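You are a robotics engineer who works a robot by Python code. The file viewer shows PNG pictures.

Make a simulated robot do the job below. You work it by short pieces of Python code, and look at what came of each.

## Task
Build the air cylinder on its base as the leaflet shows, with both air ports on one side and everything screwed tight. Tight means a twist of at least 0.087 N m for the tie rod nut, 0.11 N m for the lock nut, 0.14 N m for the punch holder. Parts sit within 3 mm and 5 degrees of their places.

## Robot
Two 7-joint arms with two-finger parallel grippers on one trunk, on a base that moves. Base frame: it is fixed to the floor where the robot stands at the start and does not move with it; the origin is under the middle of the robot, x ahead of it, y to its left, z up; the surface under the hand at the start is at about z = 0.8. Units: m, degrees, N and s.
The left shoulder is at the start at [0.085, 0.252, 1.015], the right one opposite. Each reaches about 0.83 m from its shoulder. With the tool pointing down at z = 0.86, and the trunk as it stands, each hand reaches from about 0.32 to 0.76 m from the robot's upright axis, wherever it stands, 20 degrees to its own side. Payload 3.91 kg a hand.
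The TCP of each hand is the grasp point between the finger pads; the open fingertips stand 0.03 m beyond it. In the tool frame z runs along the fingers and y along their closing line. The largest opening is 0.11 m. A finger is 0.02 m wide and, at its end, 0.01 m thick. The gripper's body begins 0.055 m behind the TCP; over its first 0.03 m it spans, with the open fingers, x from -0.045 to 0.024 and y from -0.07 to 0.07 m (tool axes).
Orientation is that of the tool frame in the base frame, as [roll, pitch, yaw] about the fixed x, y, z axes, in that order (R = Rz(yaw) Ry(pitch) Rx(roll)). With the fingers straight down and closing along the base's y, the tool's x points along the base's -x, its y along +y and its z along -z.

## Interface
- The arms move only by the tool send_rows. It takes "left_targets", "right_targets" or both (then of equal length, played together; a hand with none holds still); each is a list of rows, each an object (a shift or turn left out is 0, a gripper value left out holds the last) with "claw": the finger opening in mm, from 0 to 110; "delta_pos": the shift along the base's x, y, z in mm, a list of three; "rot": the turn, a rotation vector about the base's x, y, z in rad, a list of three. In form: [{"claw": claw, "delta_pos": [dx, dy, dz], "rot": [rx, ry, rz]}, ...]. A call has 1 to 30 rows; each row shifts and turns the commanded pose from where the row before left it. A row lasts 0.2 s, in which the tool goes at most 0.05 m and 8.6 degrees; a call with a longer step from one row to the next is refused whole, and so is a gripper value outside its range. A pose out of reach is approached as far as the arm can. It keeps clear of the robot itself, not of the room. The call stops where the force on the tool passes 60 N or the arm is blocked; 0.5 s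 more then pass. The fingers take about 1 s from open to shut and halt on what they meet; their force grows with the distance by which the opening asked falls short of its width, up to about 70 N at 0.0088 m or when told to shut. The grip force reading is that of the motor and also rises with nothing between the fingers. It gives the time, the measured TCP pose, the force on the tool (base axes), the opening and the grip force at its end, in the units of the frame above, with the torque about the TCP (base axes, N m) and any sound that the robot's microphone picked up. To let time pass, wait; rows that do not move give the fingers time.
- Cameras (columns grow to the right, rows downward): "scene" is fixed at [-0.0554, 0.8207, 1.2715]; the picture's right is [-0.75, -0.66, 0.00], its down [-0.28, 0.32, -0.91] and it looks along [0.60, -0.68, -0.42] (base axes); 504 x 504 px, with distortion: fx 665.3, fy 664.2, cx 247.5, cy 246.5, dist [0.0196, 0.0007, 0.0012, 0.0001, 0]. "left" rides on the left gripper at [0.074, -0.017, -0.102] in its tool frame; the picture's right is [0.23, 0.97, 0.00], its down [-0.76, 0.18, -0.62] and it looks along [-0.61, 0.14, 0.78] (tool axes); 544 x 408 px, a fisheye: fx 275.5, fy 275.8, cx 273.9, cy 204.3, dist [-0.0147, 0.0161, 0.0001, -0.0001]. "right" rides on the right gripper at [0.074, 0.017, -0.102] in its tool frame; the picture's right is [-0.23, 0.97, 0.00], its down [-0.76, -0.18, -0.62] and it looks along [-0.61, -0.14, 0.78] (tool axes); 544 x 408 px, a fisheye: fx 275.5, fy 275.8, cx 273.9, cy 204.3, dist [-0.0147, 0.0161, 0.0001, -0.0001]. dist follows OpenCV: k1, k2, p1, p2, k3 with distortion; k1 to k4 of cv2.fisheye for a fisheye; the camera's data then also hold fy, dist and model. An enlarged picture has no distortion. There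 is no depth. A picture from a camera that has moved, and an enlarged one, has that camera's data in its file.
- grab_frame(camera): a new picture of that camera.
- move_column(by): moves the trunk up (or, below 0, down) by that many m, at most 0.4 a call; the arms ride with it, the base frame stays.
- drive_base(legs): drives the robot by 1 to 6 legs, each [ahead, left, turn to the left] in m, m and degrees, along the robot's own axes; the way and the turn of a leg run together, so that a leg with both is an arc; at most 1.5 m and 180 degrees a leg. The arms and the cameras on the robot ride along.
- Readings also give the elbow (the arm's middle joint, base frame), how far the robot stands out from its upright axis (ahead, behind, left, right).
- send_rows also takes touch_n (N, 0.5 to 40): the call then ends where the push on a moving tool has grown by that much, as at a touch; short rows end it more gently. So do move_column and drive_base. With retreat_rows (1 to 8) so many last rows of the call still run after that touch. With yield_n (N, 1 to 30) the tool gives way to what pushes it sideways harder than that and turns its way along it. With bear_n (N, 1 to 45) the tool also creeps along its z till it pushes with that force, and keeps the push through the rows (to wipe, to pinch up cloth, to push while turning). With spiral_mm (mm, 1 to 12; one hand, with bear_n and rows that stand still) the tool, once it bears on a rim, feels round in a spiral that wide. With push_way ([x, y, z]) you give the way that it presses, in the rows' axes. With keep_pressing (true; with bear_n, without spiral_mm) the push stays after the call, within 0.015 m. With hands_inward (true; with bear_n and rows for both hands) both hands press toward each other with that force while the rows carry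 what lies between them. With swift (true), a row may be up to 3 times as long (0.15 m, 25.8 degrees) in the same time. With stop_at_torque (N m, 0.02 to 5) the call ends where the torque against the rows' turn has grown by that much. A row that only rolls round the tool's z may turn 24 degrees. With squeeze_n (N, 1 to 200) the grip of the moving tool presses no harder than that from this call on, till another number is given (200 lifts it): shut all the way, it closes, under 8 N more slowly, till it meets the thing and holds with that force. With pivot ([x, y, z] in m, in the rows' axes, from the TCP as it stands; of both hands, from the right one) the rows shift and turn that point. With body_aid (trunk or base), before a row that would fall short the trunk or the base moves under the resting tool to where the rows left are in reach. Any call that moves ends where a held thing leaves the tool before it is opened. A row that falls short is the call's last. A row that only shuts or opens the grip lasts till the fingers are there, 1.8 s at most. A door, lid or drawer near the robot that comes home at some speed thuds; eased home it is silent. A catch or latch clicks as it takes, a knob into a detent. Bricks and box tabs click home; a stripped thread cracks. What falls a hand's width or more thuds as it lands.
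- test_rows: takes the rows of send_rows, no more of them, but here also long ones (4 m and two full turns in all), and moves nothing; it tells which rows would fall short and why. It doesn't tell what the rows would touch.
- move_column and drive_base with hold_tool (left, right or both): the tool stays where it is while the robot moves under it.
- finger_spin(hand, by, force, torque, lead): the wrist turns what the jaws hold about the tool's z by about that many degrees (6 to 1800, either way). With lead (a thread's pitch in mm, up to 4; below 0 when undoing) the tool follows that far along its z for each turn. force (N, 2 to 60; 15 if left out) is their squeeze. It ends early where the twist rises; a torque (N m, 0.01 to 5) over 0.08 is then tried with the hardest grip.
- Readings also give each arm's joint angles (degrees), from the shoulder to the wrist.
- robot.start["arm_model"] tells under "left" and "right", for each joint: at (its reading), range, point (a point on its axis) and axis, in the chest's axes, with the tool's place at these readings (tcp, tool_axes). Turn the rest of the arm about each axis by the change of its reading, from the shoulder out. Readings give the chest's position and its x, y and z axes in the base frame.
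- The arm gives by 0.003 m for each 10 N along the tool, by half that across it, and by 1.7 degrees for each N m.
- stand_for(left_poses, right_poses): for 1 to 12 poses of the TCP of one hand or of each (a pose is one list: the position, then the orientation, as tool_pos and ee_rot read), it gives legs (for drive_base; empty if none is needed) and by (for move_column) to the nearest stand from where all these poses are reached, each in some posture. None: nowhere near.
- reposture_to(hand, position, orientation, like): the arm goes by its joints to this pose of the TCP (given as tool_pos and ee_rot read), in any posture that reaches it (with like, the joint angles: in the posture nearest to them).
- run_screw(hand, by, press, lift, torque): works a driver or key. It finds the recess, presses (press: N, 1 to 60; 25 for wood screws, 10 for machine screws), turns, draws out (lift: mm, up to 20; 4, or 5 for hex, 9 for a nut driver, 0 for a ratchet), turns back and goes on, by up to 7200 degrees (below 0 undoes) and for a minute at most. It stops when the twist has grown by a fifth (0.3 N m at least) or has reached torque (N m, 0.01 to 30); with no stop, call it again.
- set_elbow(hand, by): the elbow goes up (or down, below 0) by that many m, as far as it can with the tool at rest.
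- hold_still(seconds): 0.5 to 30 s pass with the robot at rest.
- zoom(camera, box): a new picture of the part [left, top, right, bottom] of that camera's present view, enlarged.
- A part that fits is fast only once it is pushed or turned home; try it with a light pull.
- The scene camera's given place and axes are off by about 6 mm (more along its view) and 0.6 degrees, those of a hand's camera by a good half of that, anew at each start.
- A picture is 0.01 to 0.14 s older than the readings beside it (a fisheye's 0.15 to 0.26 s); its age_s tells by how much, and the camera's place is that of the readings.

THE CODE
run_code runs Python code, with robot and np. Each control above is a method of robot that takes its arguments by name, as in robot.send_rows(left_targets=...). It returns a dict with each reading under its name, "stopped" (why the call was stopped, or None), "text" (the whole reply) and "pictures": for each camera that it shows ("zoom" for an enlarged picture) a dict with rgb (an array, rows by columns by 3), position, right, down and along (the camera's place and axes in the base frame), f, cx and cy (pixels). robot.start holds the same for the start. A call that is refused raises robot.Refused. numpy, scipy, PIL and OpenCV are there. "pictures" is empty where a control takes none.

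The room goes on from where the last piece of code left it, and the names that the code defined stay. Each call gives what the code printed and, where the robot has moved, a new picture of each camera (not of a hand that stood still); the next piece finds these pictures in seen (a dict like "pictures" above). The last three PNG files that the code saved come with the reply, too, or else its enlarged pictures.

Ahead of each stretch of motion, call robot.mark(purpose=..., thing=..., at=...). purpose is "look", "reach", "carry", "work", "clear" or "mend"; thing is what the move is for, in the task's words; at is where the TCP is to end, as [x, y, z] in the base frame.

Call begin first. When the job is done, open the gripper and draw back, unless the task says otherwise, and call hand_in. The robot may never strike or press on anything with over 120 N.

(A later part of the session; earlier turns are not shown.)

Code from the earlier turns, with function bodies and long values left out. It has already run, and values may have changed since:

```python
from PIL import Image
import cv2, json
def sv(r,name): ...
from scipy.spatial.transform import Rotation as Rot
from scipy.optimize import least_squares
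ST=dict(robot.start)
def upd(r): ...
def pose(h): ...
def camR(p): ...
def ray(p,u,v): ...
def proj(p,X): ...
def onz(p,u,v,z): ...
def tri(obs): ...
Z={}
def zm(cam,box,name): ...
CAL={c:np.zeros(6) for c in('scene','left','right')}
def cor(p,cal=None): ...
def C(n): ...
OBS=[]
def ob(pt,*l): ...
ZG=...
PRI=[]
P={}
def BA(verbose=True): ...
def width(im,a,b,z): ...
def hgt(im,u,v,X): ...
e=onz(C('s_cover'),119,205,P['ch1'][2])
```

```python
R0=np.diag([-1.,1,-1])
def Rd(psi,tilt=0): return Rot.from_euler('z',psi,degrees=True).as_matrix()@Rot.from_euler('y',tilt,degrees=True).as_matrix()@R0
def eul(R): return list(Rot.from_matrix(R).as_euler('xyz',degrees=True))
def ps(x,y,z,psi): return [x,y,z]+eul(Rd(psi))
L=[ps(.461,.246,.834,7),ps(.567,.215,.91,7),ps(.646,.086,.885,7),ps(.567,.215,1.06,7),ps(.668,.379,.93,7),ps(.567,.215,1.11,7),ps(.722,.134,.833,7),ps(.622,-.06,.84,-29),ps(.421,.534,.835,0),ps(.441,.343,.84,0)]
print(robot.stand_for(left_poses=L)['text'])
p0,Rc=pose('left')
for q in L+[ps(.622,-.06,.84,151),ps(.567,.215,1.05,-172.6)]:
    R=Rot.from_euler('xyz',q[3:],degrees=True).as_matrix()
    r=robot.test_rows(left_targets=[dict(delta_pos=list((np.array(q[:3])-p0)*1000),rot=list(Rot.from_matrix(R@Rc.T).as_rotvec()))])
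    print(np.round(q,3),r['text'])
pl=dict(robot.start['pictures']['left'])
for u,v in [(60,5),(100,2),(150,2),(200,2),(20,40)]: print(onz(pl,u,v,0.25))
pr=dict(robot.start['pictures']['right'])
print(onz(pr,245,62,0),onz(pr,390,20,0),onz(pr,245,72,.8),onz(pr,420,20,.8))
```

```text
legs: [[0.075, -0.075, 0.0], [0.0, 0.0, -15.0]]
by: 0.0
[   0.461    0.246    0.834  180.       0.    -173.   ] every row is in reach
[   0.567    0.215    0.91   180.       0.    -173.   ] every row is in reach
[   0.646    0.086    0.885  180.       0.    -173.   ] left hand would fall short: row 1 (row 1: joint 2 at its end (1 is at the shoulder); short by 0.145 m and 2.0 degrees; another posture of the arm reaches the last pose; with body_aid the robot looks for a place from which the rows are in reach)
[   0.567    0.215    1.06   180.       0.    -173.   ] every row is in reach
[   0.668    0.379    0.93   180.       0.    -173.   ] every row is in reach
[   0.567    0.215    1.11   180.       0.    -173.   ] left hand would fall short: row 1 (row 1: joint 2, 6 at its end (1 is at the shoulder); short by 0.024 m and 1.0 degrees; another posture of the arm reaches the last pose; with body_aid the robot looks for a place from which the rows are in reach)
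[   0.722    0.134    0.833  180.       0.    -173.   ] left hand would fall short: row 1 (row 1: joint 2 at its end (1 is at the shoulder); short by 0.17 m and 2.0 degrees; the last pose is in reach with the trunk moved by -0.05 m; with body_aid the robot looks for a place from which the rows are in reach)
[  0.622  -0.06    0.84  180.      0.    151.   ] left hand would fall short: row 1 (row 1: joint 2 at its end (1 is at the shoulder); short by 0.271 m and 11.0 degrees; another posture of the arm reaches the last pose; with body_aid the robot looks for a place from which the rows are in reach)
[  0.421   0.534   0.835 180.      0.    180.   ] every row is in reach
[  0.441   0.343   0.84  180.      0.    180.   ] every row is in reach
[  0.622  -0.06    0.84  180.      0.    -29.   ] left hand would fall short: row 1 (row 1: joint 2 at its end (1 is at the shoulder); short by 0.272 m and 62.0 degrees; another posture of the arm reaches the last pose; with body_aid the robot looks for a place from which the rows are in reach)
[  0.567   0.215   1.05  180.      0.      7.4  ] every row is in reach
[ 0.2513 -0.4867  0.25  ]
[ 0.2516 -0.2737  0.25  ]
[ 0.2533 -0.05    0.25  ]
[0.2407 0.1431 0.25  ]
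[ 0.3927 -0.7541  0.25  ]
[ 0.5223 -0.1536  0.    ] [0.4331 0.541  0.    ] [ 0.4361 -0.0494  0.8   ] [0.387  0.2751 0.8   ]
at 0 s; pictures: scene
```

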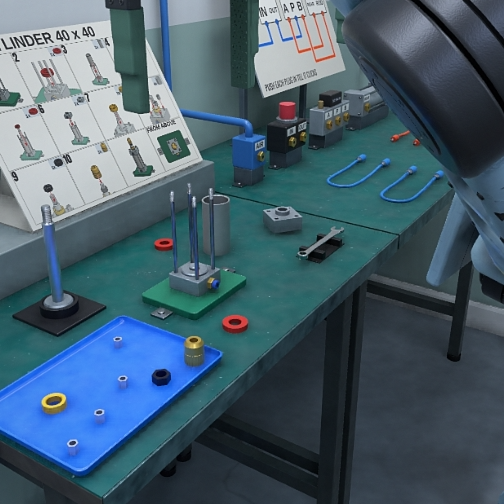

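```python
AM=robot.start['arm_model']
def fk(h,q,chest=None):
    m=AM[h]; R=np.eye(3); t=np.zeros(3); pts=[]
    for i in range(7):
        pts.append(R@np.array(m['point'][i])+t)
        a=np.array(m['axis'][i]);a/=np.linalg.norm(a)
        Ri=Rot.from_rotvec(a*np.radians(q[i]-m['at'][i])).as_matrix(); p=np.array(m['point'][i])
        t=R@(p-Ri@p)+t; R=R@Ri
    cp,cR=chest or (np.array(ST['chest position']),np.array(ST['chest axes']).T)
    return cp+cR@(R@np.array(m['tcp'])+t), cR@R@np.array(m['tool_axes']).T,[cp+cR@p for p in pts]
print(fk('left',ST['left_joint angles']))
def ik(h,p,R,q0,chest=None,wm=1e-3):
    rg=np.array(AM[h]['range']);
    def f(q):
        a,b,_=fk(h,q,chest)
        mg=np.minimum(q-rg[:,0],rg[:,1]-q)
        return np.r_[(a-p),.2*Rot.from_matrix(b@R.T).as_rotvec(),2e-5*(q-q0),1e-4*np.maximum(0,20-mg)]
    s=least_squares(f,np.clip(q0,rg[:,0]+.01,rg[:,1]-.01),bounds=(rg[:,0],rg[:,1]))
    return s.x,np.linalg.norm(f(s.x)[:6])
def chest_at(x,y,hd,dz=0):
    Rz=Rot.from_euler('z',hd,degrees=True).as_matrix()
    return (Rz@np.array([.0667,0,1.0258+dz])+[x,y,0],Rz@np.array(robot.start['chest axes']).T)
LL=[(.461,.246,.834,7),(.567,.215,1.0,7),(.567,.215,.91,7),(.668,.379,.96,7),(.64,.32,1.11,7),(.567,.215,1.11,7),(.421,.534,.835,0),(.441,.343,.84,0),(.567,.215,1.06,7)]
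RR=[(.646,.086,.895,7),(.567,.215,1.06,7),(.567,.215,.93,7),(.722,.134,.833,7),(.567,.215,1.04,7),(.622,-.06,.9,80),(.622,-.06,.84,151),(.6,.1,1.0,80),(.567,.215,1.05,7)]
for b in [(.09,.07,0),(.1,.06,7),(.1,.1,7)]:
    print(b); ch=chest_at(*b)
    for h,LIST in(('left',LL),('right',RR)):
        q=np.array(ST[h+'_joint angles'])
        for x in LIST:
            q,e=ik(h,np.array(x[:3]),Rd(x[3]),q,ch); print(h[0],x,q.round(0),round(e*1000,1),fk(h,q,ch)[2][3].round(2))
```

```text
(array([0.3344, 0.4328, 1.1824]), array([[-1.0001, -0.0008, -0.0002],
       [-0.0009,  1.    , -0.0008],
       [ 0.0002, -0.0007, -1.0001]]), [array([0.0849, 0.1819, 1.0144]), array([0.0849, 0.2519, 1.0144]), array([0.0734, 0.3309, 1.0743]), array([0.0719, 0.5082, 1.2284]), array([0.1555, 0.4997, 1.2876]), array([0.3344, 0.4329, 1.3724]), array([0.3344, 0.4329, 1.3174])])
(0.09, 0.07, 0)
l (0.461, 0.246, 0.834, 7) [-26. 136.  61. 136.  99. -70.  92.] 0.1 [0.41 0.53 1.13]
l (0.567, 0.215, 1.0, 7) [-27. 145.  84. 103. 115. -95.  75.] 0.0 [0.43 0.49 1.15]
l (0.567, 0.215, 0.91, 7) [-40. 143.  86. 110. 103. -91.  80.] 0.0 [0.45 0.5  1.09]
l (0.668, 0.379, 0.96, 7) [-33. 134.  80.  84. 104. -97.  44.] 0.0 [0.41 0.54 1.1 ]
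l (0.64, 0.32, 1.11, 7) [ -12.  146.   70.   74.  122. -105.   46.] 0.1 [0.4  0.48 1.21]
l (0.567, 0.215, 1.11, 7) [ -19.  147.   90.   92.  122. -105.   71.] 12.3 [0.41 0.48 1.19]
l (0.421, 0.534, 0.835, 0) [-37.  78.  77. 130.  90. -96.  29.] 0.0 [0.14 0.65 1.  ]
l (0.441, 0.343, 0.84, 0) [-41. 110.  78. 141.  94. -87.  71.] 0.1 [0.31 0.62 1.04]
l (0.567, 0.215, 1.06, 7) [ -23.  147.   89.   97.  119. -102.   74.] 0.9 [0.42 0.48 1.17]
r (0.646, 0.086, 0.895, 7) [136.   6. -94.  74. 101. -90.  61.] 0.0 [ 0.5  -0.19  1.08]
r (0.567, 0.215, 1.06, 7) [ 155.  -17.  -89.   49.  118. -102.   63.] 0.1 [ 0.44 -0.05  1.17]
r (0.567, 0.215, 0.93, 7) [142. -13. -93.  66. 108. -90.  71.] 0.0 [ 0.48 -0.08  1.11]
r (0.722, 0.134, 0.833, 7) [128. -15. -97.  31.  98. -89.  39.] 0.1 [ 0.49 -0.06  1.03]
r (0.567, 0.215, 1.04, 7) [ 154.  -16.  -90.   53.  117. -100.   65.] 0.1 [ 0.45 -0.06  1.16]
r (0.622, -0.06, 0.9, 80) [138.  31. -95.  97. 102. -90. -15.] 0.0 [ 0.47 -0.33  1.08]
r (0.622, -0.06, 0.84, 151) [132.  31. -96.  98.  95. -86. -85.] 0.0 [ 0.47 -0.33  1.05]
r (0.6, 0.1, 1.0, 80) [150.   5. -94.  76. 115. -94.  -9.] 0.0 [ 0.48 -0.18  1.15]
r (0.567, 0.215, 1.05, 7) [ 156.  -17.  -91.   51.  119. -100.   63.] 0.1 [ 0.44 -0.06  1.17]
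(0.1, 0.06, 7)
l (0.461, 0.246, 0.834, 7) [-34. 142.  69. 132.  98. -74.  89.] 0.1 [0.39 0.53 1.11]
l (0.567, 0.215, 1.0, 7) [-31. 147.  90. 104. 112. -93.  73.] 24.0 [0.4  0.51 1.13]
l (0.567, 0.215, 0.91, 7) [-43. 147.  90. 109. 102. -90.  76.] 16.3 [0.42 0.51 1.08]
l (0.668, 0.379, 0.96, 7) [-37. 144.  84.  78. 104. -98.  41.] 0.1 [0.4  0.53 1.1 ]
l (0.64, 0.32, 1.11, 7) [ -24.  147.   90.   77.  112. -107.   48.] 26.0 [0.38 0.51 1.17]
l (0.567, 0.215, 1.11, 7) [-19. 147.  90.  96. 122. -97.  67.] 43.3 [0.37 0.5  1.19]
l (0.421, 0.534, 0.835, 0) [-36.  89.  73. 126.  91. -92.  28.] 0.0 [0.14 0.65 1.01]
l (0.441, 0.343, 0.84, 0) [-39. 119.  76. 137.  95. -84.  68.] 0.0 [0.3  0.62 1.06]
l (0.567, 0.215, 1.06, 7) [-24. 147.  90. 100. 118. -95.  70.] 33.0 [0.38 0.51 1.17]
r (0.646, 0.086, 0.895, 7) [136.  16. -94.  85. 101. -91.  69.] 0.0 [ 0.54 -0.2   1.08]
r (0.567, 0.215, 1.06, 7) [ 155.   -7.  -89.   62.  118. -101.   72.] 0.0 [ 0.48 -0.07  1.18]
r (0.567, 0.215, 0.93, 7) [144.  -4. -95.  76. 110. -88.  79.] 0.0 [ 0.52 -0.09  1.12]
r (0.722, 0.134, 0.833, 7) [ 132.    0. -103.   54.  103.  -84.   52.] 0.0 [ 0.54 -0.11  1.05]
r (0.567, 0.215, 1.04, 7) [153.  -6. -90.  65. 117. -99.  73.] 0.0 [ 0.49 -0.08  1.17]
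r (0.622, -0.06, 0.9, 80) [139.  41. -95. 106. 102. -91.  -8.] 0.0 [ 0.5  -0.34  1.08]
r (0.622, -0.06, 0.84, 151) [133.  41. -97. 108.  95. -86. -78.] 0.0 [ 0.5  -0.34  1.05]
r (0.6, 0.1, 1.0, 80) [150.  14. -93.  86. 114. -94.  -1.] 0.0 [ 0.52 -0.19  1.15]
r (0.567, 0.215, 1.05, 7) [155.  -7. -91.  63. 119. -99.  72.] 0.0 [ 0.49 -0.08  1.18]
(0.1, 0.1, 7)
l (0.461, 0.246, 0.834, 7) [-47. 147.  83. 129.  94. -84.  96.] 0.2 [0.42 0.55 1.05]
l (0.567, 0.215, 1.0, 7) [-31. 147.  90. 107. 113. -87.  76.] 49.2 [0.4  0.55 1.14]
l (0.567, 0.215, 0.91, 7) [-43. 147.  90. 111. 101. -84.  79.] 42.5 [0.42 0.55 1.08]
l (0.668, 0.379, 0.96, 7) [ -40.  147.   89.   79.  101. -100.   47.] 1.1 [0.42 0.55 1.09]
l (0.64, 0.32, 1.11, 7) [ -23.  147.   90.   82.  114. -102.   53.] 43.0 [0.38 0.55 1.17]
l (0.567, 0.215, 1.11, 7) [-18. 147.  90.  99. 123. -91.  70.] 66.6 [0.37 0.54 1.19]
l (0.421, 0.534, 0.835, 0) [-35.  93.  72. 131.  92. -91.  37.] 0.0 [0.16 0.69 1.02]
l (0.441, 0.343, 0.84, 0) [-40. 127.  77. 137.  96. -83.  76.] 0.0 [0.34 0.63 1.07]
l (0.567, 0.215, 1.06, 7) [-24. 147.  90. 103. 119. -89.  73.] 57.3 [0.38 0.55 1.17]
r (0.646, 0.086, 0.895, 7) [136.  23. -93.  91. 100. -91.  68.] 0.0 [ 0.54 -0.2   1.07]
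r (0.567, 0.215, 1.06, 7) [ 155.    0.  -88.   72.  118. -101.   75.] 0.0 [ 0.5  -0.08  1.18]
r (0.567, 0.215, 0.93, 7) [144.   3. -95.  85. 110. -88.  81.] 0.0 [ 0.53 -0.09  1.12]
r (0.722, 0.134, 0.833, 7) [ 133.    8. -103.   63.  102.  -83.   53.] 0.0 [ 0.54 -0.12  1.05]
r (0.567, 0.215, 1.04, 7) [153.   1. -90.  75. 117. -98.  76.] 0.0 [ 0.5  -0.08  1.17]
r (0.622, -0.06, 0.9, 80) [139.  47. -95. 108. 101. -92. -12.] 0.0 [ 0.48 -0.33  1.07]
r (0.622, -0.06, 0.84, 151) [133.  48. -97. 110.  94. -87. -82.] 0.0 [ 0.48 -0.34  1.04]
r (0.6, 0.1, 1.0, 80) [150.  21. -93.  92. 114. -95.  -1.] 0.0 [ 0.51 -0.19  1.15]
r (0.567, 0.215, 1.05, 7) [155.   1. -90.  73. 119. -99.  75.] 0.0 [ 0.5  -0.08  1.18]
at 0 s; pictures: none, as the robot has not moved
```

```python
def draw(name,polys,out=None,col=(255,255,0),p=None):
    p=p or C(name); im=np.ascontiguousarray(p['rgb']).copy()
    for pl in polys:
        uv=np.atleast_2d(proj(p,pl))
        if len(uv)==1: cv2.drawMarker(im,tuple(int(round(a)) for a in uv[0]),col,cv2.MARKER_CROSS,12,1)
        else: cv2.polylines(im,[np.round(uv*16).astype(np.int32)],False,col,1,cv2.LINE_AA,4)
    Image.fromarray(im).save((out or name)+'.png')
def circ(c,r,z=None,n=48):
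    a=np.linspace(0,2*np.pi,n+1); return np.c_[c[0]+r*np.cos(a),c[1]+r*np.sin(a),np.full(n+1,c[2] if z is None else z)]
zm('scene',[70,0,190,120],'s_fL'); zm('scene',[195,0,295,100],'s_fR')
p,R=pose('left')
def fing(s,o=.055):
    return [ (np.array([[-.01,s*y,-.02],[-.01,s*y,.03],[.01,s*y,.03],[.01,s*y,-.02]])@R.T+p) for y in(o,o+.01)]
draw('s_fL',fing(1)+fing(-1));draw('s_fR',fing(1)+fing(-1))
zm('left',[330,150,470,290],'l_f');draw('l_f',fing(1))
```

```text
at 0 s; pictures: s_fL.png, s_fR.png, l_f.png
```

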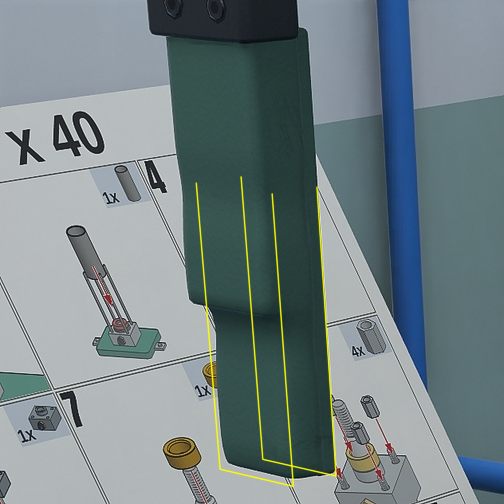

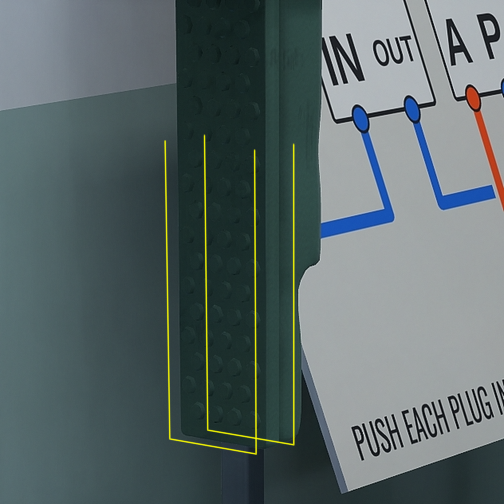

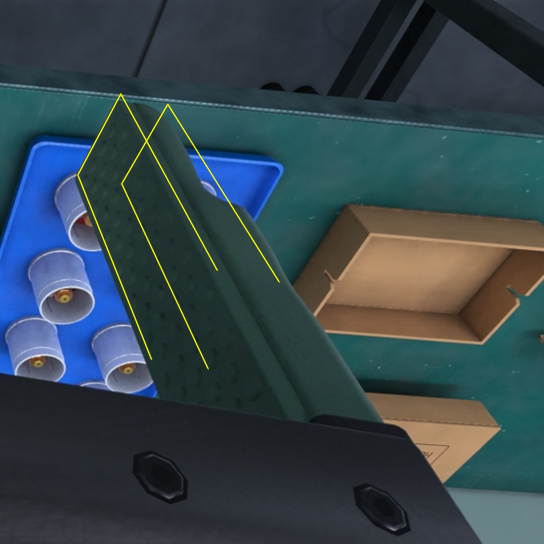

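```python
zm('left',[130,105,190,165],'l_f1');zm('left',[340,150,400,210],'l_f2');zm('scene',[205,25,289,109],'s_fR');
```

```text
at 0 s; pictures: l_f1.png, l_f2.png, s_fR.png
```

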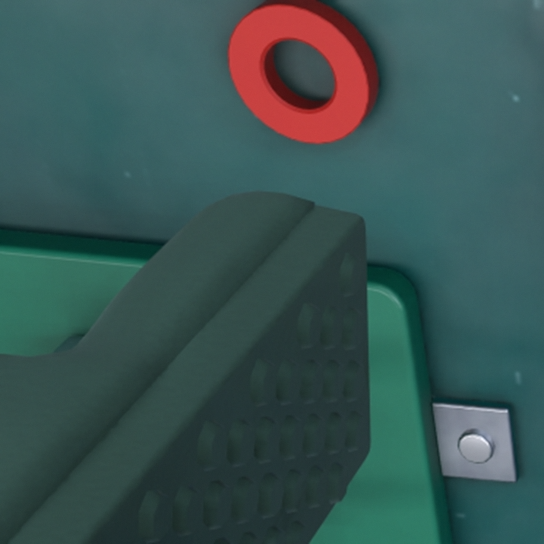

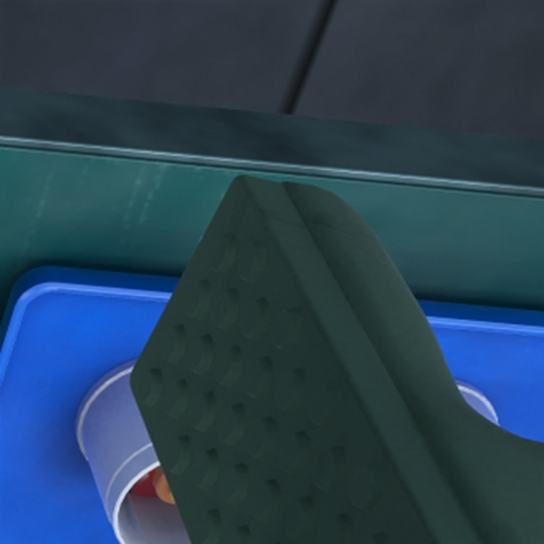

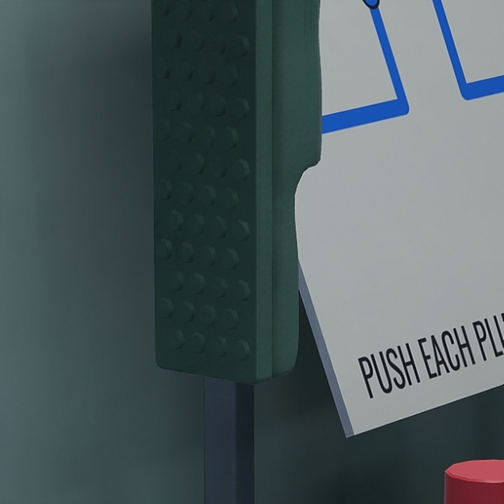

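```python
zm('right',[145,165,205,225],'r_f1');zm('right',[355,120,415,180],'r_f2');zm('scene',[90,45,174,129],'s_fL');
```

```text
at 0 s; pictures: r_f1.png, r_f2.png, s_fL.png
```

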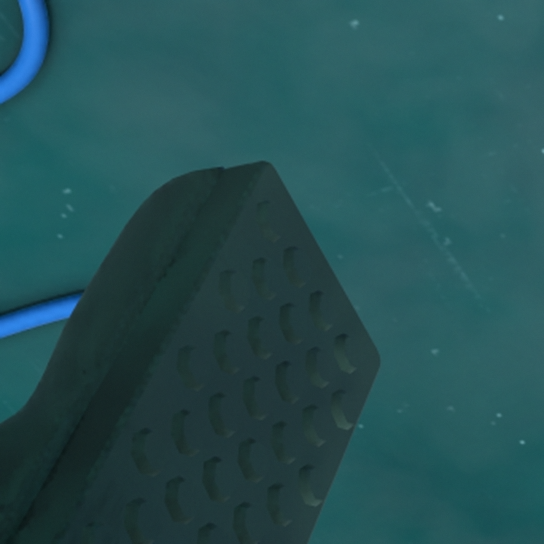

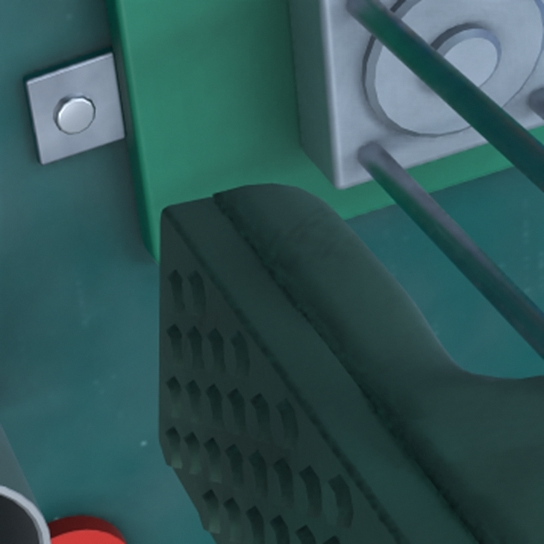

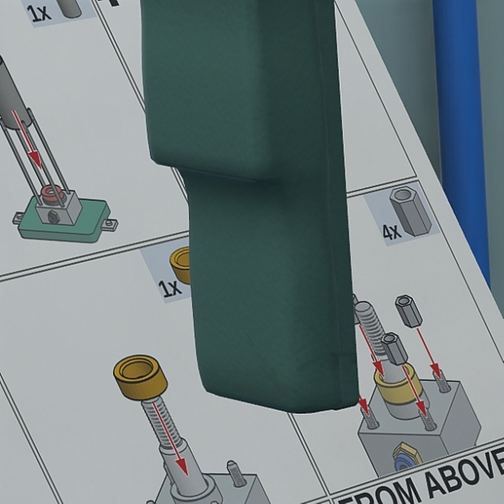

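```python
FOB=[('l_f1',1,-1,366,215),('l_f1',-1,-1,371,454),('l_f2',1,1,238,173),('l_f2',-1,1,129,380),
('r_f1',1,-1,269,158),('r_f1',-1,-1,382,363),('r_f2',1,1,161,207),('r_f2',-1,1,159,446),
('s_fR',1,-1,256,386),('s_fR',-1,-1,157,369),('s_fL',1,1,359,408)]
Z['s_fR']['tool']=Z['s_fL']['tool']=pose('left')
for n in('l_f1','r_f1'):
    p,R=Z[n]['tool']; print(R.T@(Z[n]['position']-p),(R.T@camR(Z[n])).T)
FP=np.array([.0098,.055,.03])
DIST=[] # (a,b,d,sigma)
def BA(verbose=True,show=None):
    global FP,VV
    names=sorted({o[0] for o in OBS})
    for n in names:
        if n not in P: P[n]=tri([(C(im),u,v) for pt,im,u,v in OBS if pt==n])[0]
    cams=list(CAL)
    ims={o[1] for o in OBS}|{o[0] for o in FOB}
    views=sorted({(Z[im]['cam'],tuple(Z[im]['position'])) for im in ims if Z[im]['cam']!='scene'})
    x0=np.r_[np.concatenate([CAL[c] for c in cams]),np.concatenate([P[n] for n in names]),np.zeros(6*len(views)),FP]
    def un(x): return {c:x[6*i:6*i+6] for i,c in enumerate(cams)},{n:x[18+3*i:21+3*i] for i,n in enumerate(names)},x[18+3*len(names):-3].reshape(-1,6),x[-3:]
    def f(x,det=False):
        cal,pp,vv,fp=un(x); cc={}
        for im in ims:
            p=Z[im]; c=cal[p['cam']]
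            if p['cam']!='scene': c=c+vv[views.index((p['cam'],tuple(p['position'])))]
            q=cor(p,{p['cam']:c}); cc[im]=(q['position'],camR(q),q['f'],np.array([q['cx'],q['cy']]))
        def pj(im,X):
            o,R,ff,c0=cc[im]; c=(X-o)@R; return c0+ff*c[:2]/c[2]
        r=[pj(im,pp[pt])-[u,v] for pt,im,u,v in OBS]
        r2=[pj(im,Z[im]['tool'][0]+Z[im]['tool'][1]@(fp*[sx,sy,1]))-[u,v] for im,sx,sy,u,v in FOB]
        if det: return r,r2
        r=[a/1.0 for a in r]+[a/2.5 for a in r2]
        r.append((fp-[.0098,.055,.03])/[.0005,.0005,.0007])
        for c in cams:
            s=1 if c=='scene' else .55
            r+= [cal[c][:3]/(s*np.array([.004,.004,.007])),cal[c][3:]/(s*np.radians(.4))]
        r+=[(vv[:,:3]/.0002).ravel(),(vv[:,3:]/np.radians(.04)).ravel()]
        for g in set(ZG.values()):
            zz=np.array([pp[n][2] for n in names if ZG.get(n)==g])
            if len(zz): r.append((zz-zz.mean())/.0001)
        for pt,ax,val,sg in PRI: r.append([(np.dot(pp[pt],ax)-val)/sg])
        for a,b in VERT: r.append((pp[a]-pp[b])[:2]/.0002)
        for a,b,d,sg in DIST: r.append([(np.linalg.norm(pp[a]-pp[b])-d)/sg])
        r.append(((pp['tipB']+pp['tipC'])/2-pp['boss'])[:2]/.0001)
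        return np.concatenate(r)
    s=least_squares(f,x0,x_scale=1e-3)
    cal,pp,vv,FP=un(s.x); CAL.update(cal); P.update(pp); VV=dict(zip(views,vv))
    cov=np.sqrt(np.diag(np.linalg.inv(s.jac.T@s.jac)))
    if verbose:
        for c in cams: print(c,cal[c][:3]*1000,np.degrees(cal[c][3:]))
        for i,n in enumerate(names):
            if show is None or n in show: print(n,pp[n],(cov[18+3*i:21+3*i]*1000).round(1))
        d,d2=f(s.x,True); print('rms',np.sqrt(np.mean(np.square(d))),[(o[:2],e.round(1)) for o,e in zip(OBS,d) if abs(e).max()>2],'fingers',FP,np.abs(d2).max().round(1))
VERT=[]
BA()
print(np.linalg.norm(P['tipB']-P['tipC'])/2**.5,np.linalg.norm(P['ch1']-P['ch3'])/2**.5,np.linalg.norm(P['ch2']-P['ch4'])/2**.5)
```

```text
[ 0.075  -0.0181 -0.101 ] [[ 0.2261  0.9741 -0.0011]
 [-0.7613  0.1761 -0.624 ]
 [-0.6077  0.1418  0.7815]]
[ 0.0767  0.0153 -0.1006] [[-0.2268  0.9739  0.0011]
 [-0.7605 -0.1763 -0.6249]
 [-0.6085 -0.1425  0.7807]]
scene [ 4.2287 -2.8744  5.625 ] [0.088  0.0013 0.2555]
left [3.6707 1.8634 1.9021] [-0.5034  0.0361 -0.3126]
right [ 3.4036 -4.3551  3.4763] [-0.1128 -0.0508  0.0256]
boss [0.5665 0.2182 0.8454] [0.7 0.4 1.2]
cboss [ 0.6211 -0.0543  0.8366] [1.3 0.7 1.5]
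ch1 [ 0.6471 -0.0471  0.8288] [1.3 0.7 1.5]
ch2 [ 0.614  -0.0284  0.8288] [1.2 0.6 1.5]
ch3 [ 0.5952 -0.0616  0.8288] [1.2 0.7 1.5]
ch4 [ 0.6284 -0.0803  0.8288] [1.3 0.8 1.5]
gland [0.4948 0.5072 0.8137] [0.8 0.7 1.3]
lock [0.4412 0.399  0.8147] [0.7 0.5 1.2]
n1 [0.536  0.3858 0.816 ] [0.9 0.6 1.2]
n2 [0.4665 0.4347 0.816 ] [0.7 0.6 1.2]
n3 [0.4383 0.4892 0.816 ] [0.7 0.6 1.2]
n4 [0.4202 0.536  0.816 ] [0.7 0.7 1.3]
ptop [0.666  0.3824 0.961 ] [0.9 0.7 1.1]
punch [0.4404 0.3457 0.8351] [0.7 0.5 1.2]
red1 [0.46   0.2502 0.8088] [0.7 0.5 1.3]
red2 [0.7201 0.1388 0.8088] [1.3 0.6 1.3]
screwL [0.5572 0.2943 0.8078] [0.9 0.5 1.3]
spring [0.505  0.0408 0.8199] [0.9 0.5 1.4]
tipA [0.5454 0.2343 0.9611] [0.6 0.4 0.9]
tipB [0.5501 0.1969 0.9611] [0.7 0.4 0.9]
tipC [0.583  0.2395 0.9611] [0.7 0.4 0.9]
tube [0.644  0.0909 0.891 ] [1.1 0.5 1.2]
rms 0.4122545954089269 [(('boss', 'r_base'), array([-1.1,  2.5]))] fingers [0.0098 0.056  0.0298] 3.3
0.038045377816059114 0.038079939448613355 0.038037375720902024
at 0 s; pictures: none, as the robot has not moved
```

```python
DIST+=[('tipB','tipC',.038*2**.5,.0002),('ch1','ch3',.038*2**.5,.0002),('ch2','ch4',.038*2**.5,.0002)]
ch=chest_at(.08,.055,7)
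for h,LIST,q in(('left',[(.46,.25,.9,7)]+LL+[(.467,.435,.834,0),(.548,.197,.99,-70),(.548,.197,.99,140)],np.array([145,60,-90,120,110,-85,80.])),('right',RR,np.array(ST['right_joint angles']))):
    for x in LIST:
        q,e=ik(h,np.array(x[:3]),Rd(x[3]),q,ch); print(h[0],x,q.round(0),round(e*1000,1),fk(h,q,ch)[2][3].round(2))
ps0=dict(robot.start['pictures']['scene'],cam='scene');ps0=cor(ps0)
print('ledge foot',onz(ps0,0,300,.801),onz(ps0,130,232,.801))
```

```text
l (0.46, 0.25, 0.9, 7) [143.  41. -95. 126. 105. -88.  84.] 0.0 [0.36 0.54 1.09]
l (0.461, 0.246, 0.834, 7) [ 136.   40. -100.  128.   95.  -82.   86.] 0.0 [0.37 0.54 1.06]
l (0.567, 0.215, 1.0, 7) [150.  26. -94.  94. 113. -96.  68.] 0.0 [0.4  0.47 1.15]
l (0.567, 0.215, 0.91, 7) [143.  28. -98. 101. 106. -87.  71.] 0.0 [0.41 0.48 1.11]
l (0.668, 0.379, 0.96, 7) [ 145.   33. -102.   71.  106.  -95.   37.] 0.0 [0.39 0.51 1.11]
l (0.64, 0.32, 1.11, 7) [ 160.   23. -102.   61.  118. -108.   39.] 0.0 [0.38 0.45 1.19]
l (0.567, 0.215, 1.11, 7) [ 160.   21.  -92.   80.  121. -106.   62.] 0.0 [0.38 0.44 1.2 ]
l (0.421, 0.534, 0.835, 0) [ 145.   87. -108.  122.   91.  -91.   28.] 0.0 [0.13 0.65 1.02]
l (0.441, 0.343, 0.84, 0) [ 141.   59. -105.  133.   95.  -84.   65.] 0.0 [0.29 0.61 1.06]
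l (0.567, 0.215, 1.06, 7) [ 156.   24.  -92.   87.  118. -101.   66.] 0.0 [0.39 0.46 1.18]
l (0.467, 0.435, 0.834, 0) [ 141.   70. -107.  124.   94.  -86.   46.] 0.0 [0.23 0.63 1.05]
l (0.548, 0.197, 0.99, -70) [148.  26. -91.  99. 112. -96.  -3.] 0.0 [0.4  0.47 1.14]
l (0.548, 0.197, 0.99, 140) [ 147.   26.  -89.   99.  111.  -97. -153.] 0.0 [0.41 0.47 1.13]
r (0.646, 0.086, 0.895, 7) [136.  14. -94.  79. 101. -91.  65.] 0.0 [ 0.52 -0.2   1.08]
r (0.567, 0.215, 1.06, 7) [ 155.  -10.  -91.   55.  118. -102.   67.] 0.1 [ 0.46 -0.06  1.17]
r (0.567, 0.215, 0.93, 7) [143.  -6. -96.  70. 110. -89.  75.] 0.0 [ 0.5  -0.09  1.11]
r (0.722, 0.134, 0.833, 7) [ 130.   -4. -102.   43.  103.  -86.   46.] 0.0 [ 0.51 -0.09  1.04]
r (0.567, 0.215, 1.04, 7) [153.  -9. -92.  58. 117. -99.  69.] 0.0 [ 0.47 -0.07  1.17]
r (0.622, -0.06, 0.9, 80) [140.  39. -97. 101. 102. -90. -11.] 0.0 [ 0.48 -0.34  1.08]
r (0.622, -0.06, 0.84, 151) [133.  39. -98. 103.  96. -86. -81.] 0.0 [ 0.49 -0.34  1.05]
r (0.6, 0.1, 1.0, 80) [150.  12. -95.  81. 114. -94.  -5.] 0.0 [ 0.5  -0.19  1.15]
r (0.567, 0.215, 1.05, 7) [155.  -9. -93.  57. 119. -99.  68.] 0.0 [ 0.46 -0.07  1.18]
ledge foot [0.7652 0.4159 0.801 ] [0.8136 0.1357 0.801 ]
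at 0 s; pictures: none, as the robot has not moved
```

```python
q=np.array(ST['right_joint angles'])
for x in [(.46,.25,.9,7),(.46,.25,.834,7),(.567,.218,1.0,7),(.567,.218,.91,7)]:
    q,e=ik('right',np.array(x[:3]),Rd(x[3]),q,ch); print(x,q.round(0),round(e*1000,1),fk('right',q,ch)[2][3].round(2))
robot.mark(purpose='reach',thing='first red bumper ring',at=[0.46,0.25,0.834])
r=upd(robot.drive_base(legs=[[0.084,0.055,7.0]])); print(r['text'])
```

```text
(0.46, 0.25, 0.9, 7) [140. -11. -91.  84. 105. -88.  94.] 0.0 [ 0.49 -0.06  1.1 ]
(0.46, 0.25, 0.834, 7) [131. -11. -94.  86.  96. -85.  96.] 0.0 [ 0.5  -0.06  1.05]
(0.567, 0.218, 1.0, 7) [148.  -8. -91.  63. 113. -97.  72.] 0.0 [ 0.48 -0.07  1.14]
(0.567, 0.218, 0.91, 7) [140.  -6. -95.  71. 106. -89.  76.] 0.0 [ 0.5  -0.08  1.1 ]
time: 1.5
left_tool_pos: [0.3583, 0.5283, 1.1826]
left_ee_rot: [-179.9, 0.0, -173.0]
left_contact_force: [0.2, 0.0, -0.3]
left_ft_torque: [0.01, 0.03, -0.02]
left_opening: 0.11
left_grip_force: 0.0
left_joint angles: [45.8, 127.7, 22.6, 96.2, 135.2, -113.9, 20.5]
left_elbow: [0.0894, 0.5727, 1.2289]
right_tool_pos: [0.5071, 0.1139, 1.1787]
right_ee_rot: [-180.0, 0.0, -173.0]
right_contact_force: [0.4, -1.3, -0.4]
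right_ft_torque: [-0.02, 0.01, -0.01]
right_opening: 0.1099
right_grip_force: 0.1
right_joint angles: [162.4, 5.4, -76.9, 70.4, 122.8, -115.2, 77.0]
right_elbow: [0.4523, -0.1493, 1.2247]
trunk travel left (down, up): [-0.275, 0.24]
robot x, y, heading: [0.0769, 0.0577, 6.7]
stands out: [0.477, 0.318, 0.586, 0.326]
chest position: [0.1464, 0.0669, 1.026]
chest axes: [[0.8138, 0.098, -0.5729], [-0.1198, 0.9928, -0.0004], [0.5687, 0.069, 0.8196]]
at 2 s; pictures: scene, right, left
```

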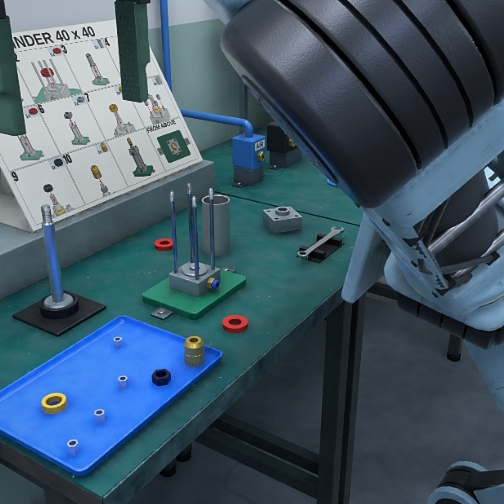

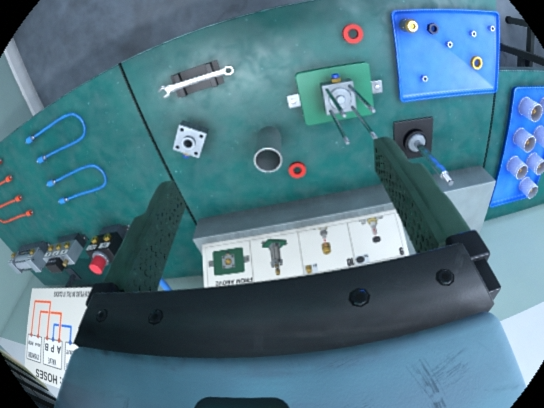

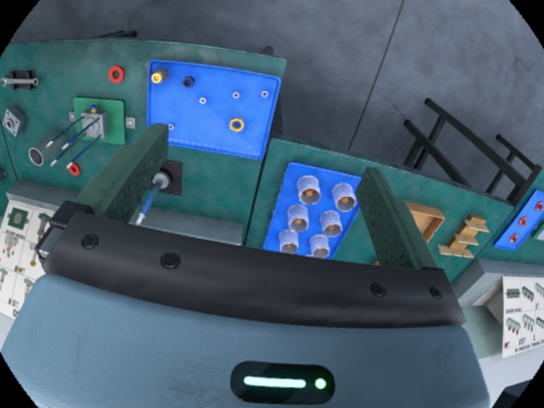

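```python
def full(cam):
    p=dict(robot.grab_frame(camera=cam)['pictures'][cam],cam=cam); return p
def zat(cam,X,size,name):
    p=cor(full(cam)); u,v=proj(p,X); H,W=p['rgb'].shape[:2]
    u=np.clip(u,size/2,W-size/2);v=np.clip(v,size/2,H-size/2)
    return zm(cam,[u-size/2,v-size/2,u+size/2,v+size/2],name)
def pred(name,pts=None):
    c=C(name);o={}
    for n,X in P.items():
        uv=proj(c,X)
        if (pts is None or n in pts) and (uv>0).all() and (uv<544).all(): o[n]=tuple(float(a) for a in uv.round(1))
    print(name,o)
P['tipD']=P['tipB']+P['tipC']-P['tipA']
zm('scene',[85,30,185,130],'s_leaf')
zm('right',[305,65,390,150],'r2_base');pred('r2_base')
zm('left',[40,95,120,175],'l2_base');pred('l2_base')
```

```text
r2_base {'boss': (207.6, 256.5), 'screwL': (430.6, 161.7), 'tipA': (388.9, 309.0), 'tipB': (218.6, 347.9), 'tipC': (389.9, 463.9), 'tipD': (231.2, 497.6)}
l2_base {'boss': (370.3, 275.7), 'red1': (466.1, 55.6), 'red2': (298.8, 444.5), 'tipA': (214.4, 349.1), 'tipB': (102.8, 327.5), 'tipC': (251.5, 434.6), 'tube': (31.3, 370.2), 'tipD': (147.6, 415.7)}
at 2 s; pictures: s_leaf.png, r2_base.png, l2_base.png
```

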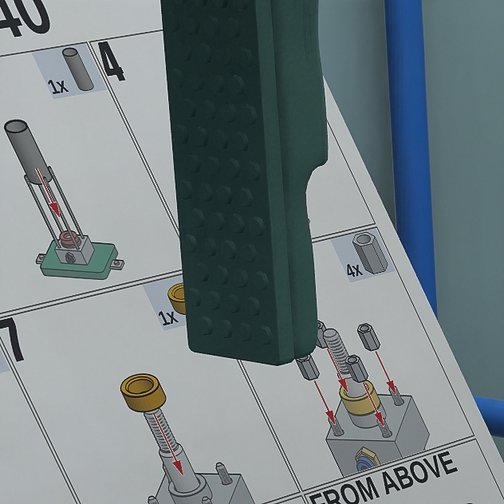

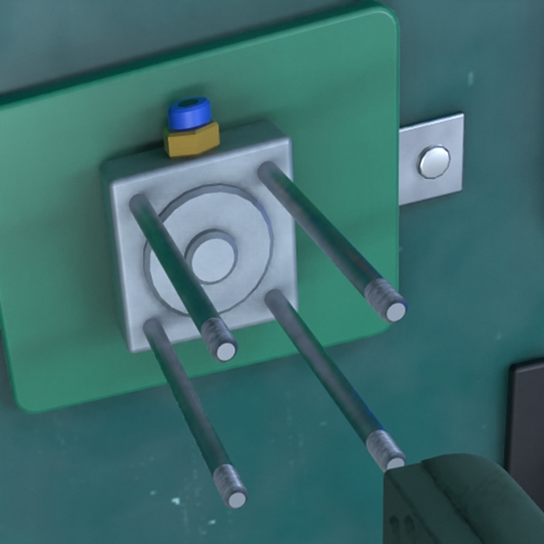

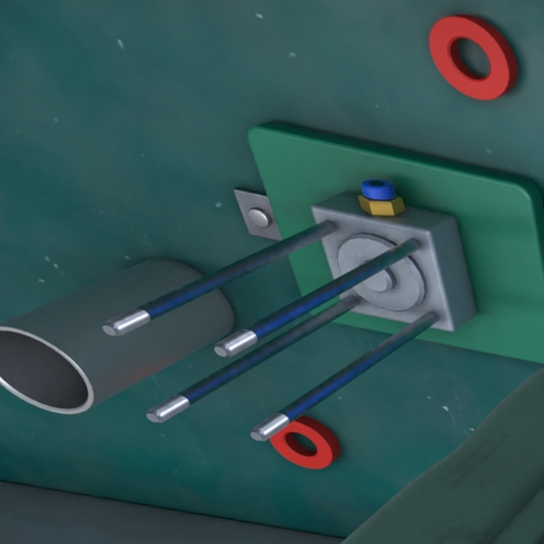

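```python
ob('tipA',('r2_base',396,312),('l2_base',221,352));ob('tipB',('r2_base',226,351.5),('l2_base',109.5,330.5))
ob('tipC',('l2_base',257.5,436.5));ob('tipD',('r2_base',237,500.5),('l2_base',153.5,417.5),('s_rods',218.5,47))
ob('screwL',('r2_base',434.5,163));ob('boss',('r2_base',210.5,260));ob('red1',('l2_base',469.5,57.5));ob('red2',('l2_base',301.5,445.5))
zm('right',[335,5,445,115],'r2_a');pred('r2_a')
zm('right',[235,115,315,195],'r2_tube');pred('r2_tube')
zm('right',[160,110,220,170],'r2_cover');pred('r2_cover')
```

```text
r2_a {'boss': (34.3, 493.6), 'lock': (431.6, 149.2), 'n1': (340.6, 383.8), 'n2': (491.5, 207.9), 'punch': (334.8, 161.7), 'red1': (95.7, 242.9), 'screwL': (156.0, 441.8), 'tipA': (133.3, 522.3), 'tipB': (40.3, 543.5)}
r2_tube {'red2': (412.0, 387.2), 'tube': (218.2, 318.1)}
r2_cover {'cboss': (262.3, 317.4), 'ch1': (333.1, 398.5), 'ch2': (369.2, 263.3), 'ch3': (204.3, 201.2), 'ch4': (174.9, 342.1)}
at 2 s; pictures: r2_a.png, r2_tube.png, r2_cover.png
```

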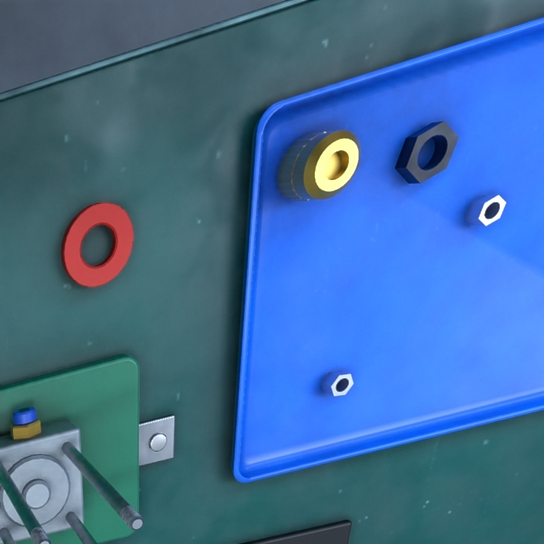

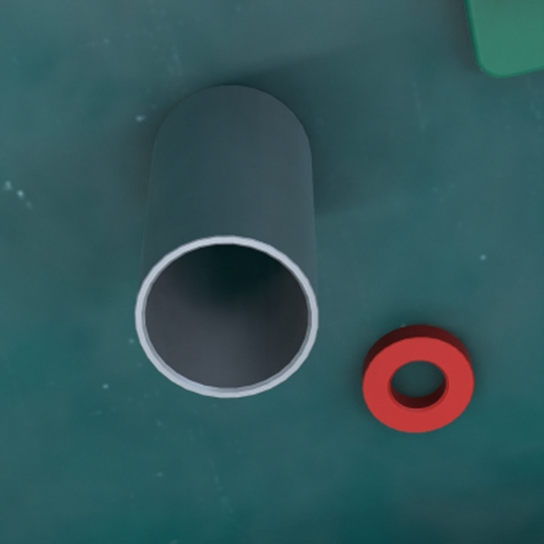

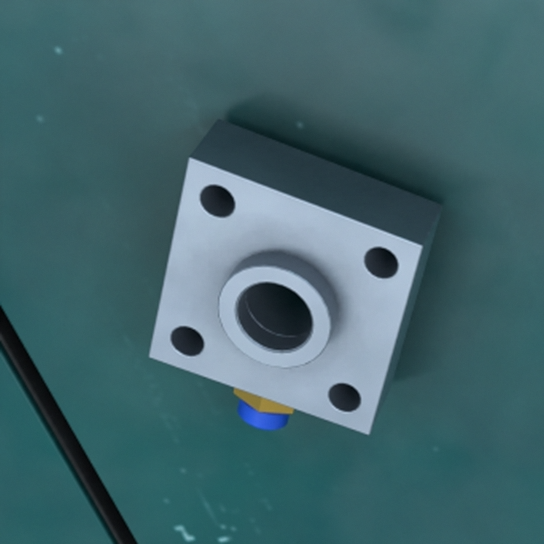

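```python
zm('left',[185,65,275,155],'l2_tray');pred('l2_tray')
zm('left',[100,40,200,140],'l2_a');pred('l2_a')
zm('right',[390,115,470,195],'r2_pis');pred('r2_pis')
```

```text
l2_tray {'gland': (329.2, 381.5), 'lock': (41.4, 113.3), 'n2': (139.0, 233.2), 'n3': (320.8, 209.9), 'n4': (473.9, 207.3)}
l2_a {'boss': (35.9, 444.9), 'lock': (478.2, 303.0), 'n1': (426.1, 481.5), 'punch': (340.0, 266.1), 'red1': (135.5, 216.0), 'screwL': (244.8, 452.5)}
r2_pis {'ptop': (360.2, 432.2)}
at 2 s; pictures: l2_tray.png, l2_a.png, r2_pis.png
```

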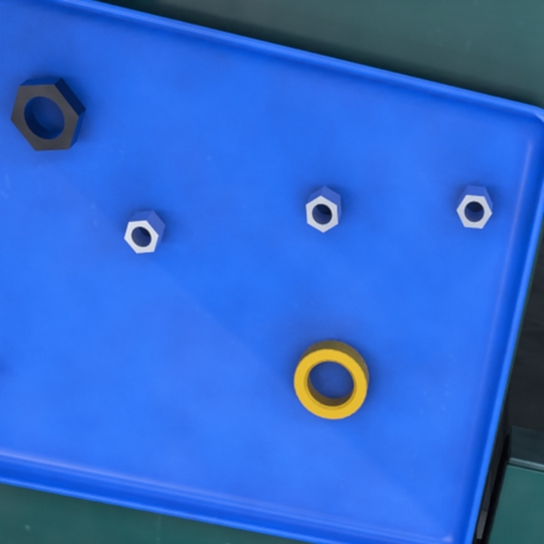

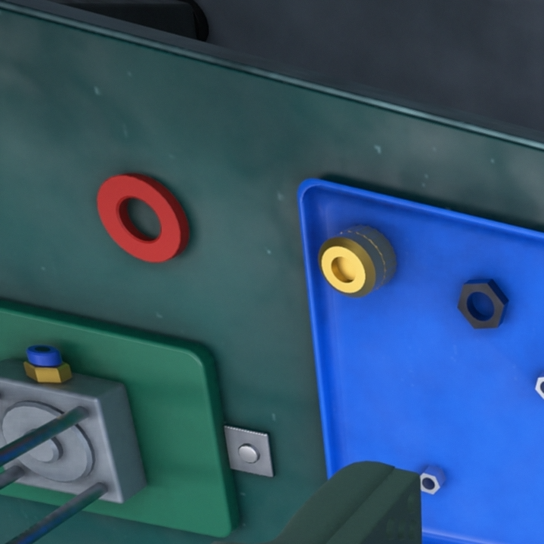

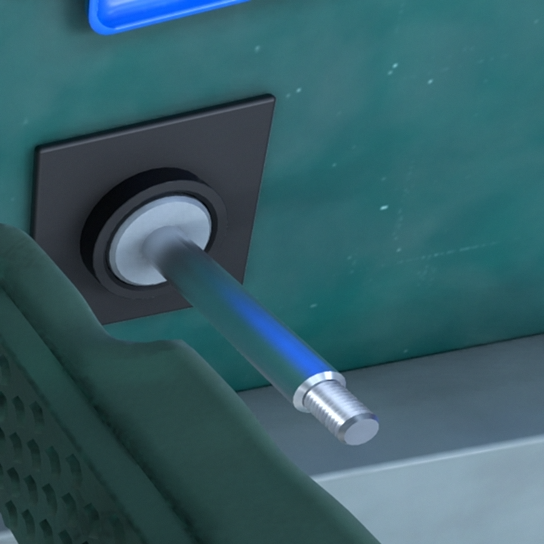

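```python
def obs(im,**k):
    for n,(u,v) in k.items(): OBS.append((n,im,u,v))
obs('r2_a',red1=(98.5,245),punch=(336.5,164.5),lock=(433,152),n2=(492.5,210),n1=(342.5,384.5),screwL=(158,442),tipA=(137.5,523.5))
obs('r2_tube',tube=(227,316.5),red2=(418.5,385))
obs('r2_cover',cboss=(274.5,316.5),ch1=(344.5,397),ch2=(381,262.5),ch3=(217.5,200.5),ch4=(187,341))
obs('l2_tray',gland=(330.5,383.5),lock=(44.5,117.5),n2=(141.5,236.5),n3=(322.5,213),n4=(474.5,210.5))
obs('l2_a',red1=(139.5,219),punch=(344.5,270),lock=(481,306),n1=(429,483),screwL=(248,453.5))
obs('r2_pis',ptop=(361.5,431.5))
import inspect
SV=[.0006,.12]
def BA(verbose=True,show=None):
    global FP,VV
    names=sorted({o[0] for o in OBS})
    for n in names:
        if n not in P: P[n]=tri([(C(im),u,v) for pt,im,u,v in OBS if pt==n])[0]
    cams=list(CAL)
    ims={o[1] for o in OBS}|{o[0] for o in FOB}
    views=sorted({(Z[im]['cam'],tuple(Z[im]['position'])) for im in ims if Z[im]['cam']!='scene'})
    x0=np.r_[np.concatenate([CAL[c] for c in cams]),np.concatenate([P[n] for n in names]),np.zeros(6*len(views)),FP]
    def un(x): return {c:x[6*i:6*i+6] for i,c in enumerate(cams)},{n:x[18+3*i:21+3*i] for i,n in enumerate(names)},x[18+3*len(names):-3].reshape(-1,6),x[-3:]
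    base={im:cor(Z[im],{Z[im]['cam']:np.zeros(6)}) for im in ims}; base={im:(q['position'],camR(q),q['f'],np.array([q['cx'],q['cy']])) for im,q in base.items()}
    vi={im:(views.index((Z[im]['cam'],tuple(Z[im]['position']))) if Z[im]['cam']!='scene' else None) for im in ims}
    def mk(im,c):
        o,R,ff,c0=base[im]; return o+R@c[:3],R@cv2.Rodrigues(c[3:].copy())[0],ff,c0
    def pj(cam,X):
        o,R,ff,c0=cam; c=(X-o)@R; return c0+ff*c[:2]/c[2]
    def f(x,det=False):
        cal,pp,vv,fp=un(x)
        cc={im:mk(im,cal[Z[im]['cam']]+(vv[vi[im]] if vi[im] is not None else 0)) for im in ims}
        r=[pj(cc[im],pp[pt])-[u,v] for pt,im,u,v in OBS]
        r2=[(pj(mk(im,cal[Z[im]['cam']]),Z[im]['tool'][0]+Z[im]['tool'][1]@(fp*[sx,sy,1]))-[u,v])/(3 if im[0]=='s' else 1) for im,sx,sy,u,v in FOB]
        if det: return r,r2
        r=[a/1.0 for a in r]+[a/2.5 for a in r2]
        r.append((fp-[.0098,.055,.03])/[.0005,.0007,.0007])
        for c in cams:
            s=1 if c=='scene' else .55
            r+= [cal[c][:3]/(s*np.array([.004,.004,.007])),cal[c][3:]/(s*np.radians(.4))]
        r+=[(vv[:,:3]/SV[0]).ravel(),(vv[:,3:]/np.radians(SV[1])).ravel()]
        for g in set(ZG.values()):
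            zz=np.array([pp[n][2] for n in names if ZG.get(n)==g])
            if len(zz): r.append((zz-zz.mean())/.0001)
        for pt,ax,val,sg in PRI: r.append([(np.dot(pp[pt],ax)-val)/sg])
        for a,b in VERT: r.append((pp[a]-pp[b])[:2]/.0002)
        for a,b,d,sg in DIST: r.append([(np.linalg.norm(pp[a]-pp[b])-d)/sg])
        r.append(((pp['tipB']+pp['tipC'])/2-pp['boss'])[:2]/.0001)
        return np.concatenate(r)
    s=least_squares(f,x0,x_scale=1e-3)
    cal,pp,vv,FP=un(s.x); CAL.update(cal); P.update(pp); VV=dict(zip(views,vv))
    cov=np.sqrt(np.diag(np.linalg.inv(s.jac.T@s.jac)))
    if verbose:
        for c in cams: print(c,cal[c][:3]*1000,np.degrees(cal[c][3:]))
        for k,v in VV.items(): print(' view',k[0],np.array(k[1]),(v[:3]*1000).round(2),np.degrees(v[3:]).round(2))
        for i,n in enumerate(names):
            if show is None or n in show: print(n,pp[n],(cov[18+3*i:21+3*i]*1000).round(1))
        d,d2=f(s.x,True); print('rms',np.sqrt(np.mean(np.square(d))),[(o[:2],e.round(1)) for o,e in zip(OBS,d) if abs(e).max()>2],'fingers',FP,np.abs(d2).max().round(1))
def C(n,own=True):
    p=Z[n]; v=VV.get((p['cam'],tuple(p['position'])),0) if own else 0
    return cor(p,{p['cam']:CAL[p['cam']]+v})
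BA()
for n in('l2_a','r2_a'):
    p,R=Z[n]['tool']; print(R.T@(Z[n]['position']-p),(R.T@camR(Z[n])).T)
```

```text
scene [ 3.5404 -2.7979  5.3242] [0.0694 0.023  0.1906]
left [3.562  2.3681 0.9626] [-0.3716  0.0927 -0.2876]
right [ 3.3466 -4.2851  2.5521] [-0.096  -0.0275  0.057 ]
 view left [0.2602 0.4148 1.2846] [0.1  0.11 0.54] [-0.08  0.02 -0.02]
 view left [0.2869 0.502  1.2838] [ 0.01 -0.03 -0.69] [-0.03 -0.02 -0.  ]
 view right [0.3564 0.0207 1.2801] [ 0.68 -0.2   0.87] [ 0.   -0.03 -0.05]
 view right [0.4305 0.1227 1.2787] [-1.15 -0.16 -1.16] [-0.06 -0.05 -0.08]
boss [0.5667 0.2188 0.845 ] [0.7 0.5 1.2]
cboss [ 0.621  -0.0537  0.8363] [1.1 0.9 1.4]
ch1 [ 0.6469 -0.0465  0.8286] [1.1 0.9 1.4]
ch2 [ 0.6138 -0.0279  0.8286] [1.1 0.8 1.4]
ch3 [ 0.5951 -0.0609  0.8286] [1.1 0.9 1.4]
ch4 [ 0.6283 -0.0797  0.8286] [1.1 0.9 1.4]
gland [0.4946 0.5077 0.8134] [0.9 0.7 1.3]
lock [0.441  0.3995 0.8144] [0.7 0.6 1.2]
n1 [0.5357 0.3864 0.8158] [0.8 0.6 1.2]
n2 [0.4663 0.4352 0.8158] [0.8 0.6 1.2]
n3 [0.4381 0.4898 0.8158] [0.8 0.6 1.2]
n4 [0.4199 0.5365 0.8158] [0.8 0.7 1.2]
ptop [0.6659 0.3831 0.9606] [0.9 0.7 1.1]
punch [0.4403 0.3463 0.8349] [0.7 0.5 1.1]
red1 [0.4598 0.2506 0.8086] [0.8 0.6 1.2]
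red2 [0.7197 0.1395 0.8086] [1.1 0.7 1.2]
screwL [0.5569 0.2948 0.8075] [0.8 0.6 1.2]
spring [0.5049 0.0413 0.8198] [0.9 0.7 1.3]
tipA [0.5454 0.2351 0.9609] [0.7 0.5 1. ]
tipB [0.5503 0.1975 0.9609] [0.7 0.5 1. ]
tipC [0.5831 0.2401 0.9608] [0.7 0.5 1. ]
tipD [0.588  0.2025 0.9609] [0.7 0.5 1. ]
tube [0.6438 0.0915 0.8907] [1.  0.7 1.2]
rms 0.49789975451121643 [(('boss', 'r_base'), array([-1.6,  3.1])), (('boss', 'r2_base'), array([ 2.1, -1.4]))] fingers [0.0099 0.0564 0.0298] 2.7
[ 0.0741 -0.0176 -0.1012] [[ 0.2252  0.9743  0.0005]
 [-0.7612  0.1763 -0.6241]
 [-0.6082  0.1402  0.7814]]
[ 0.075   0.0181 -0.1   ] [[-0.2284  0.9735  0.001 ]
 [-0.7614 -0.178  -0.6234]
 [-0.6068 -0.1432  0.7819]]
at 2 s; pictures: none, as the robot has not moved
```

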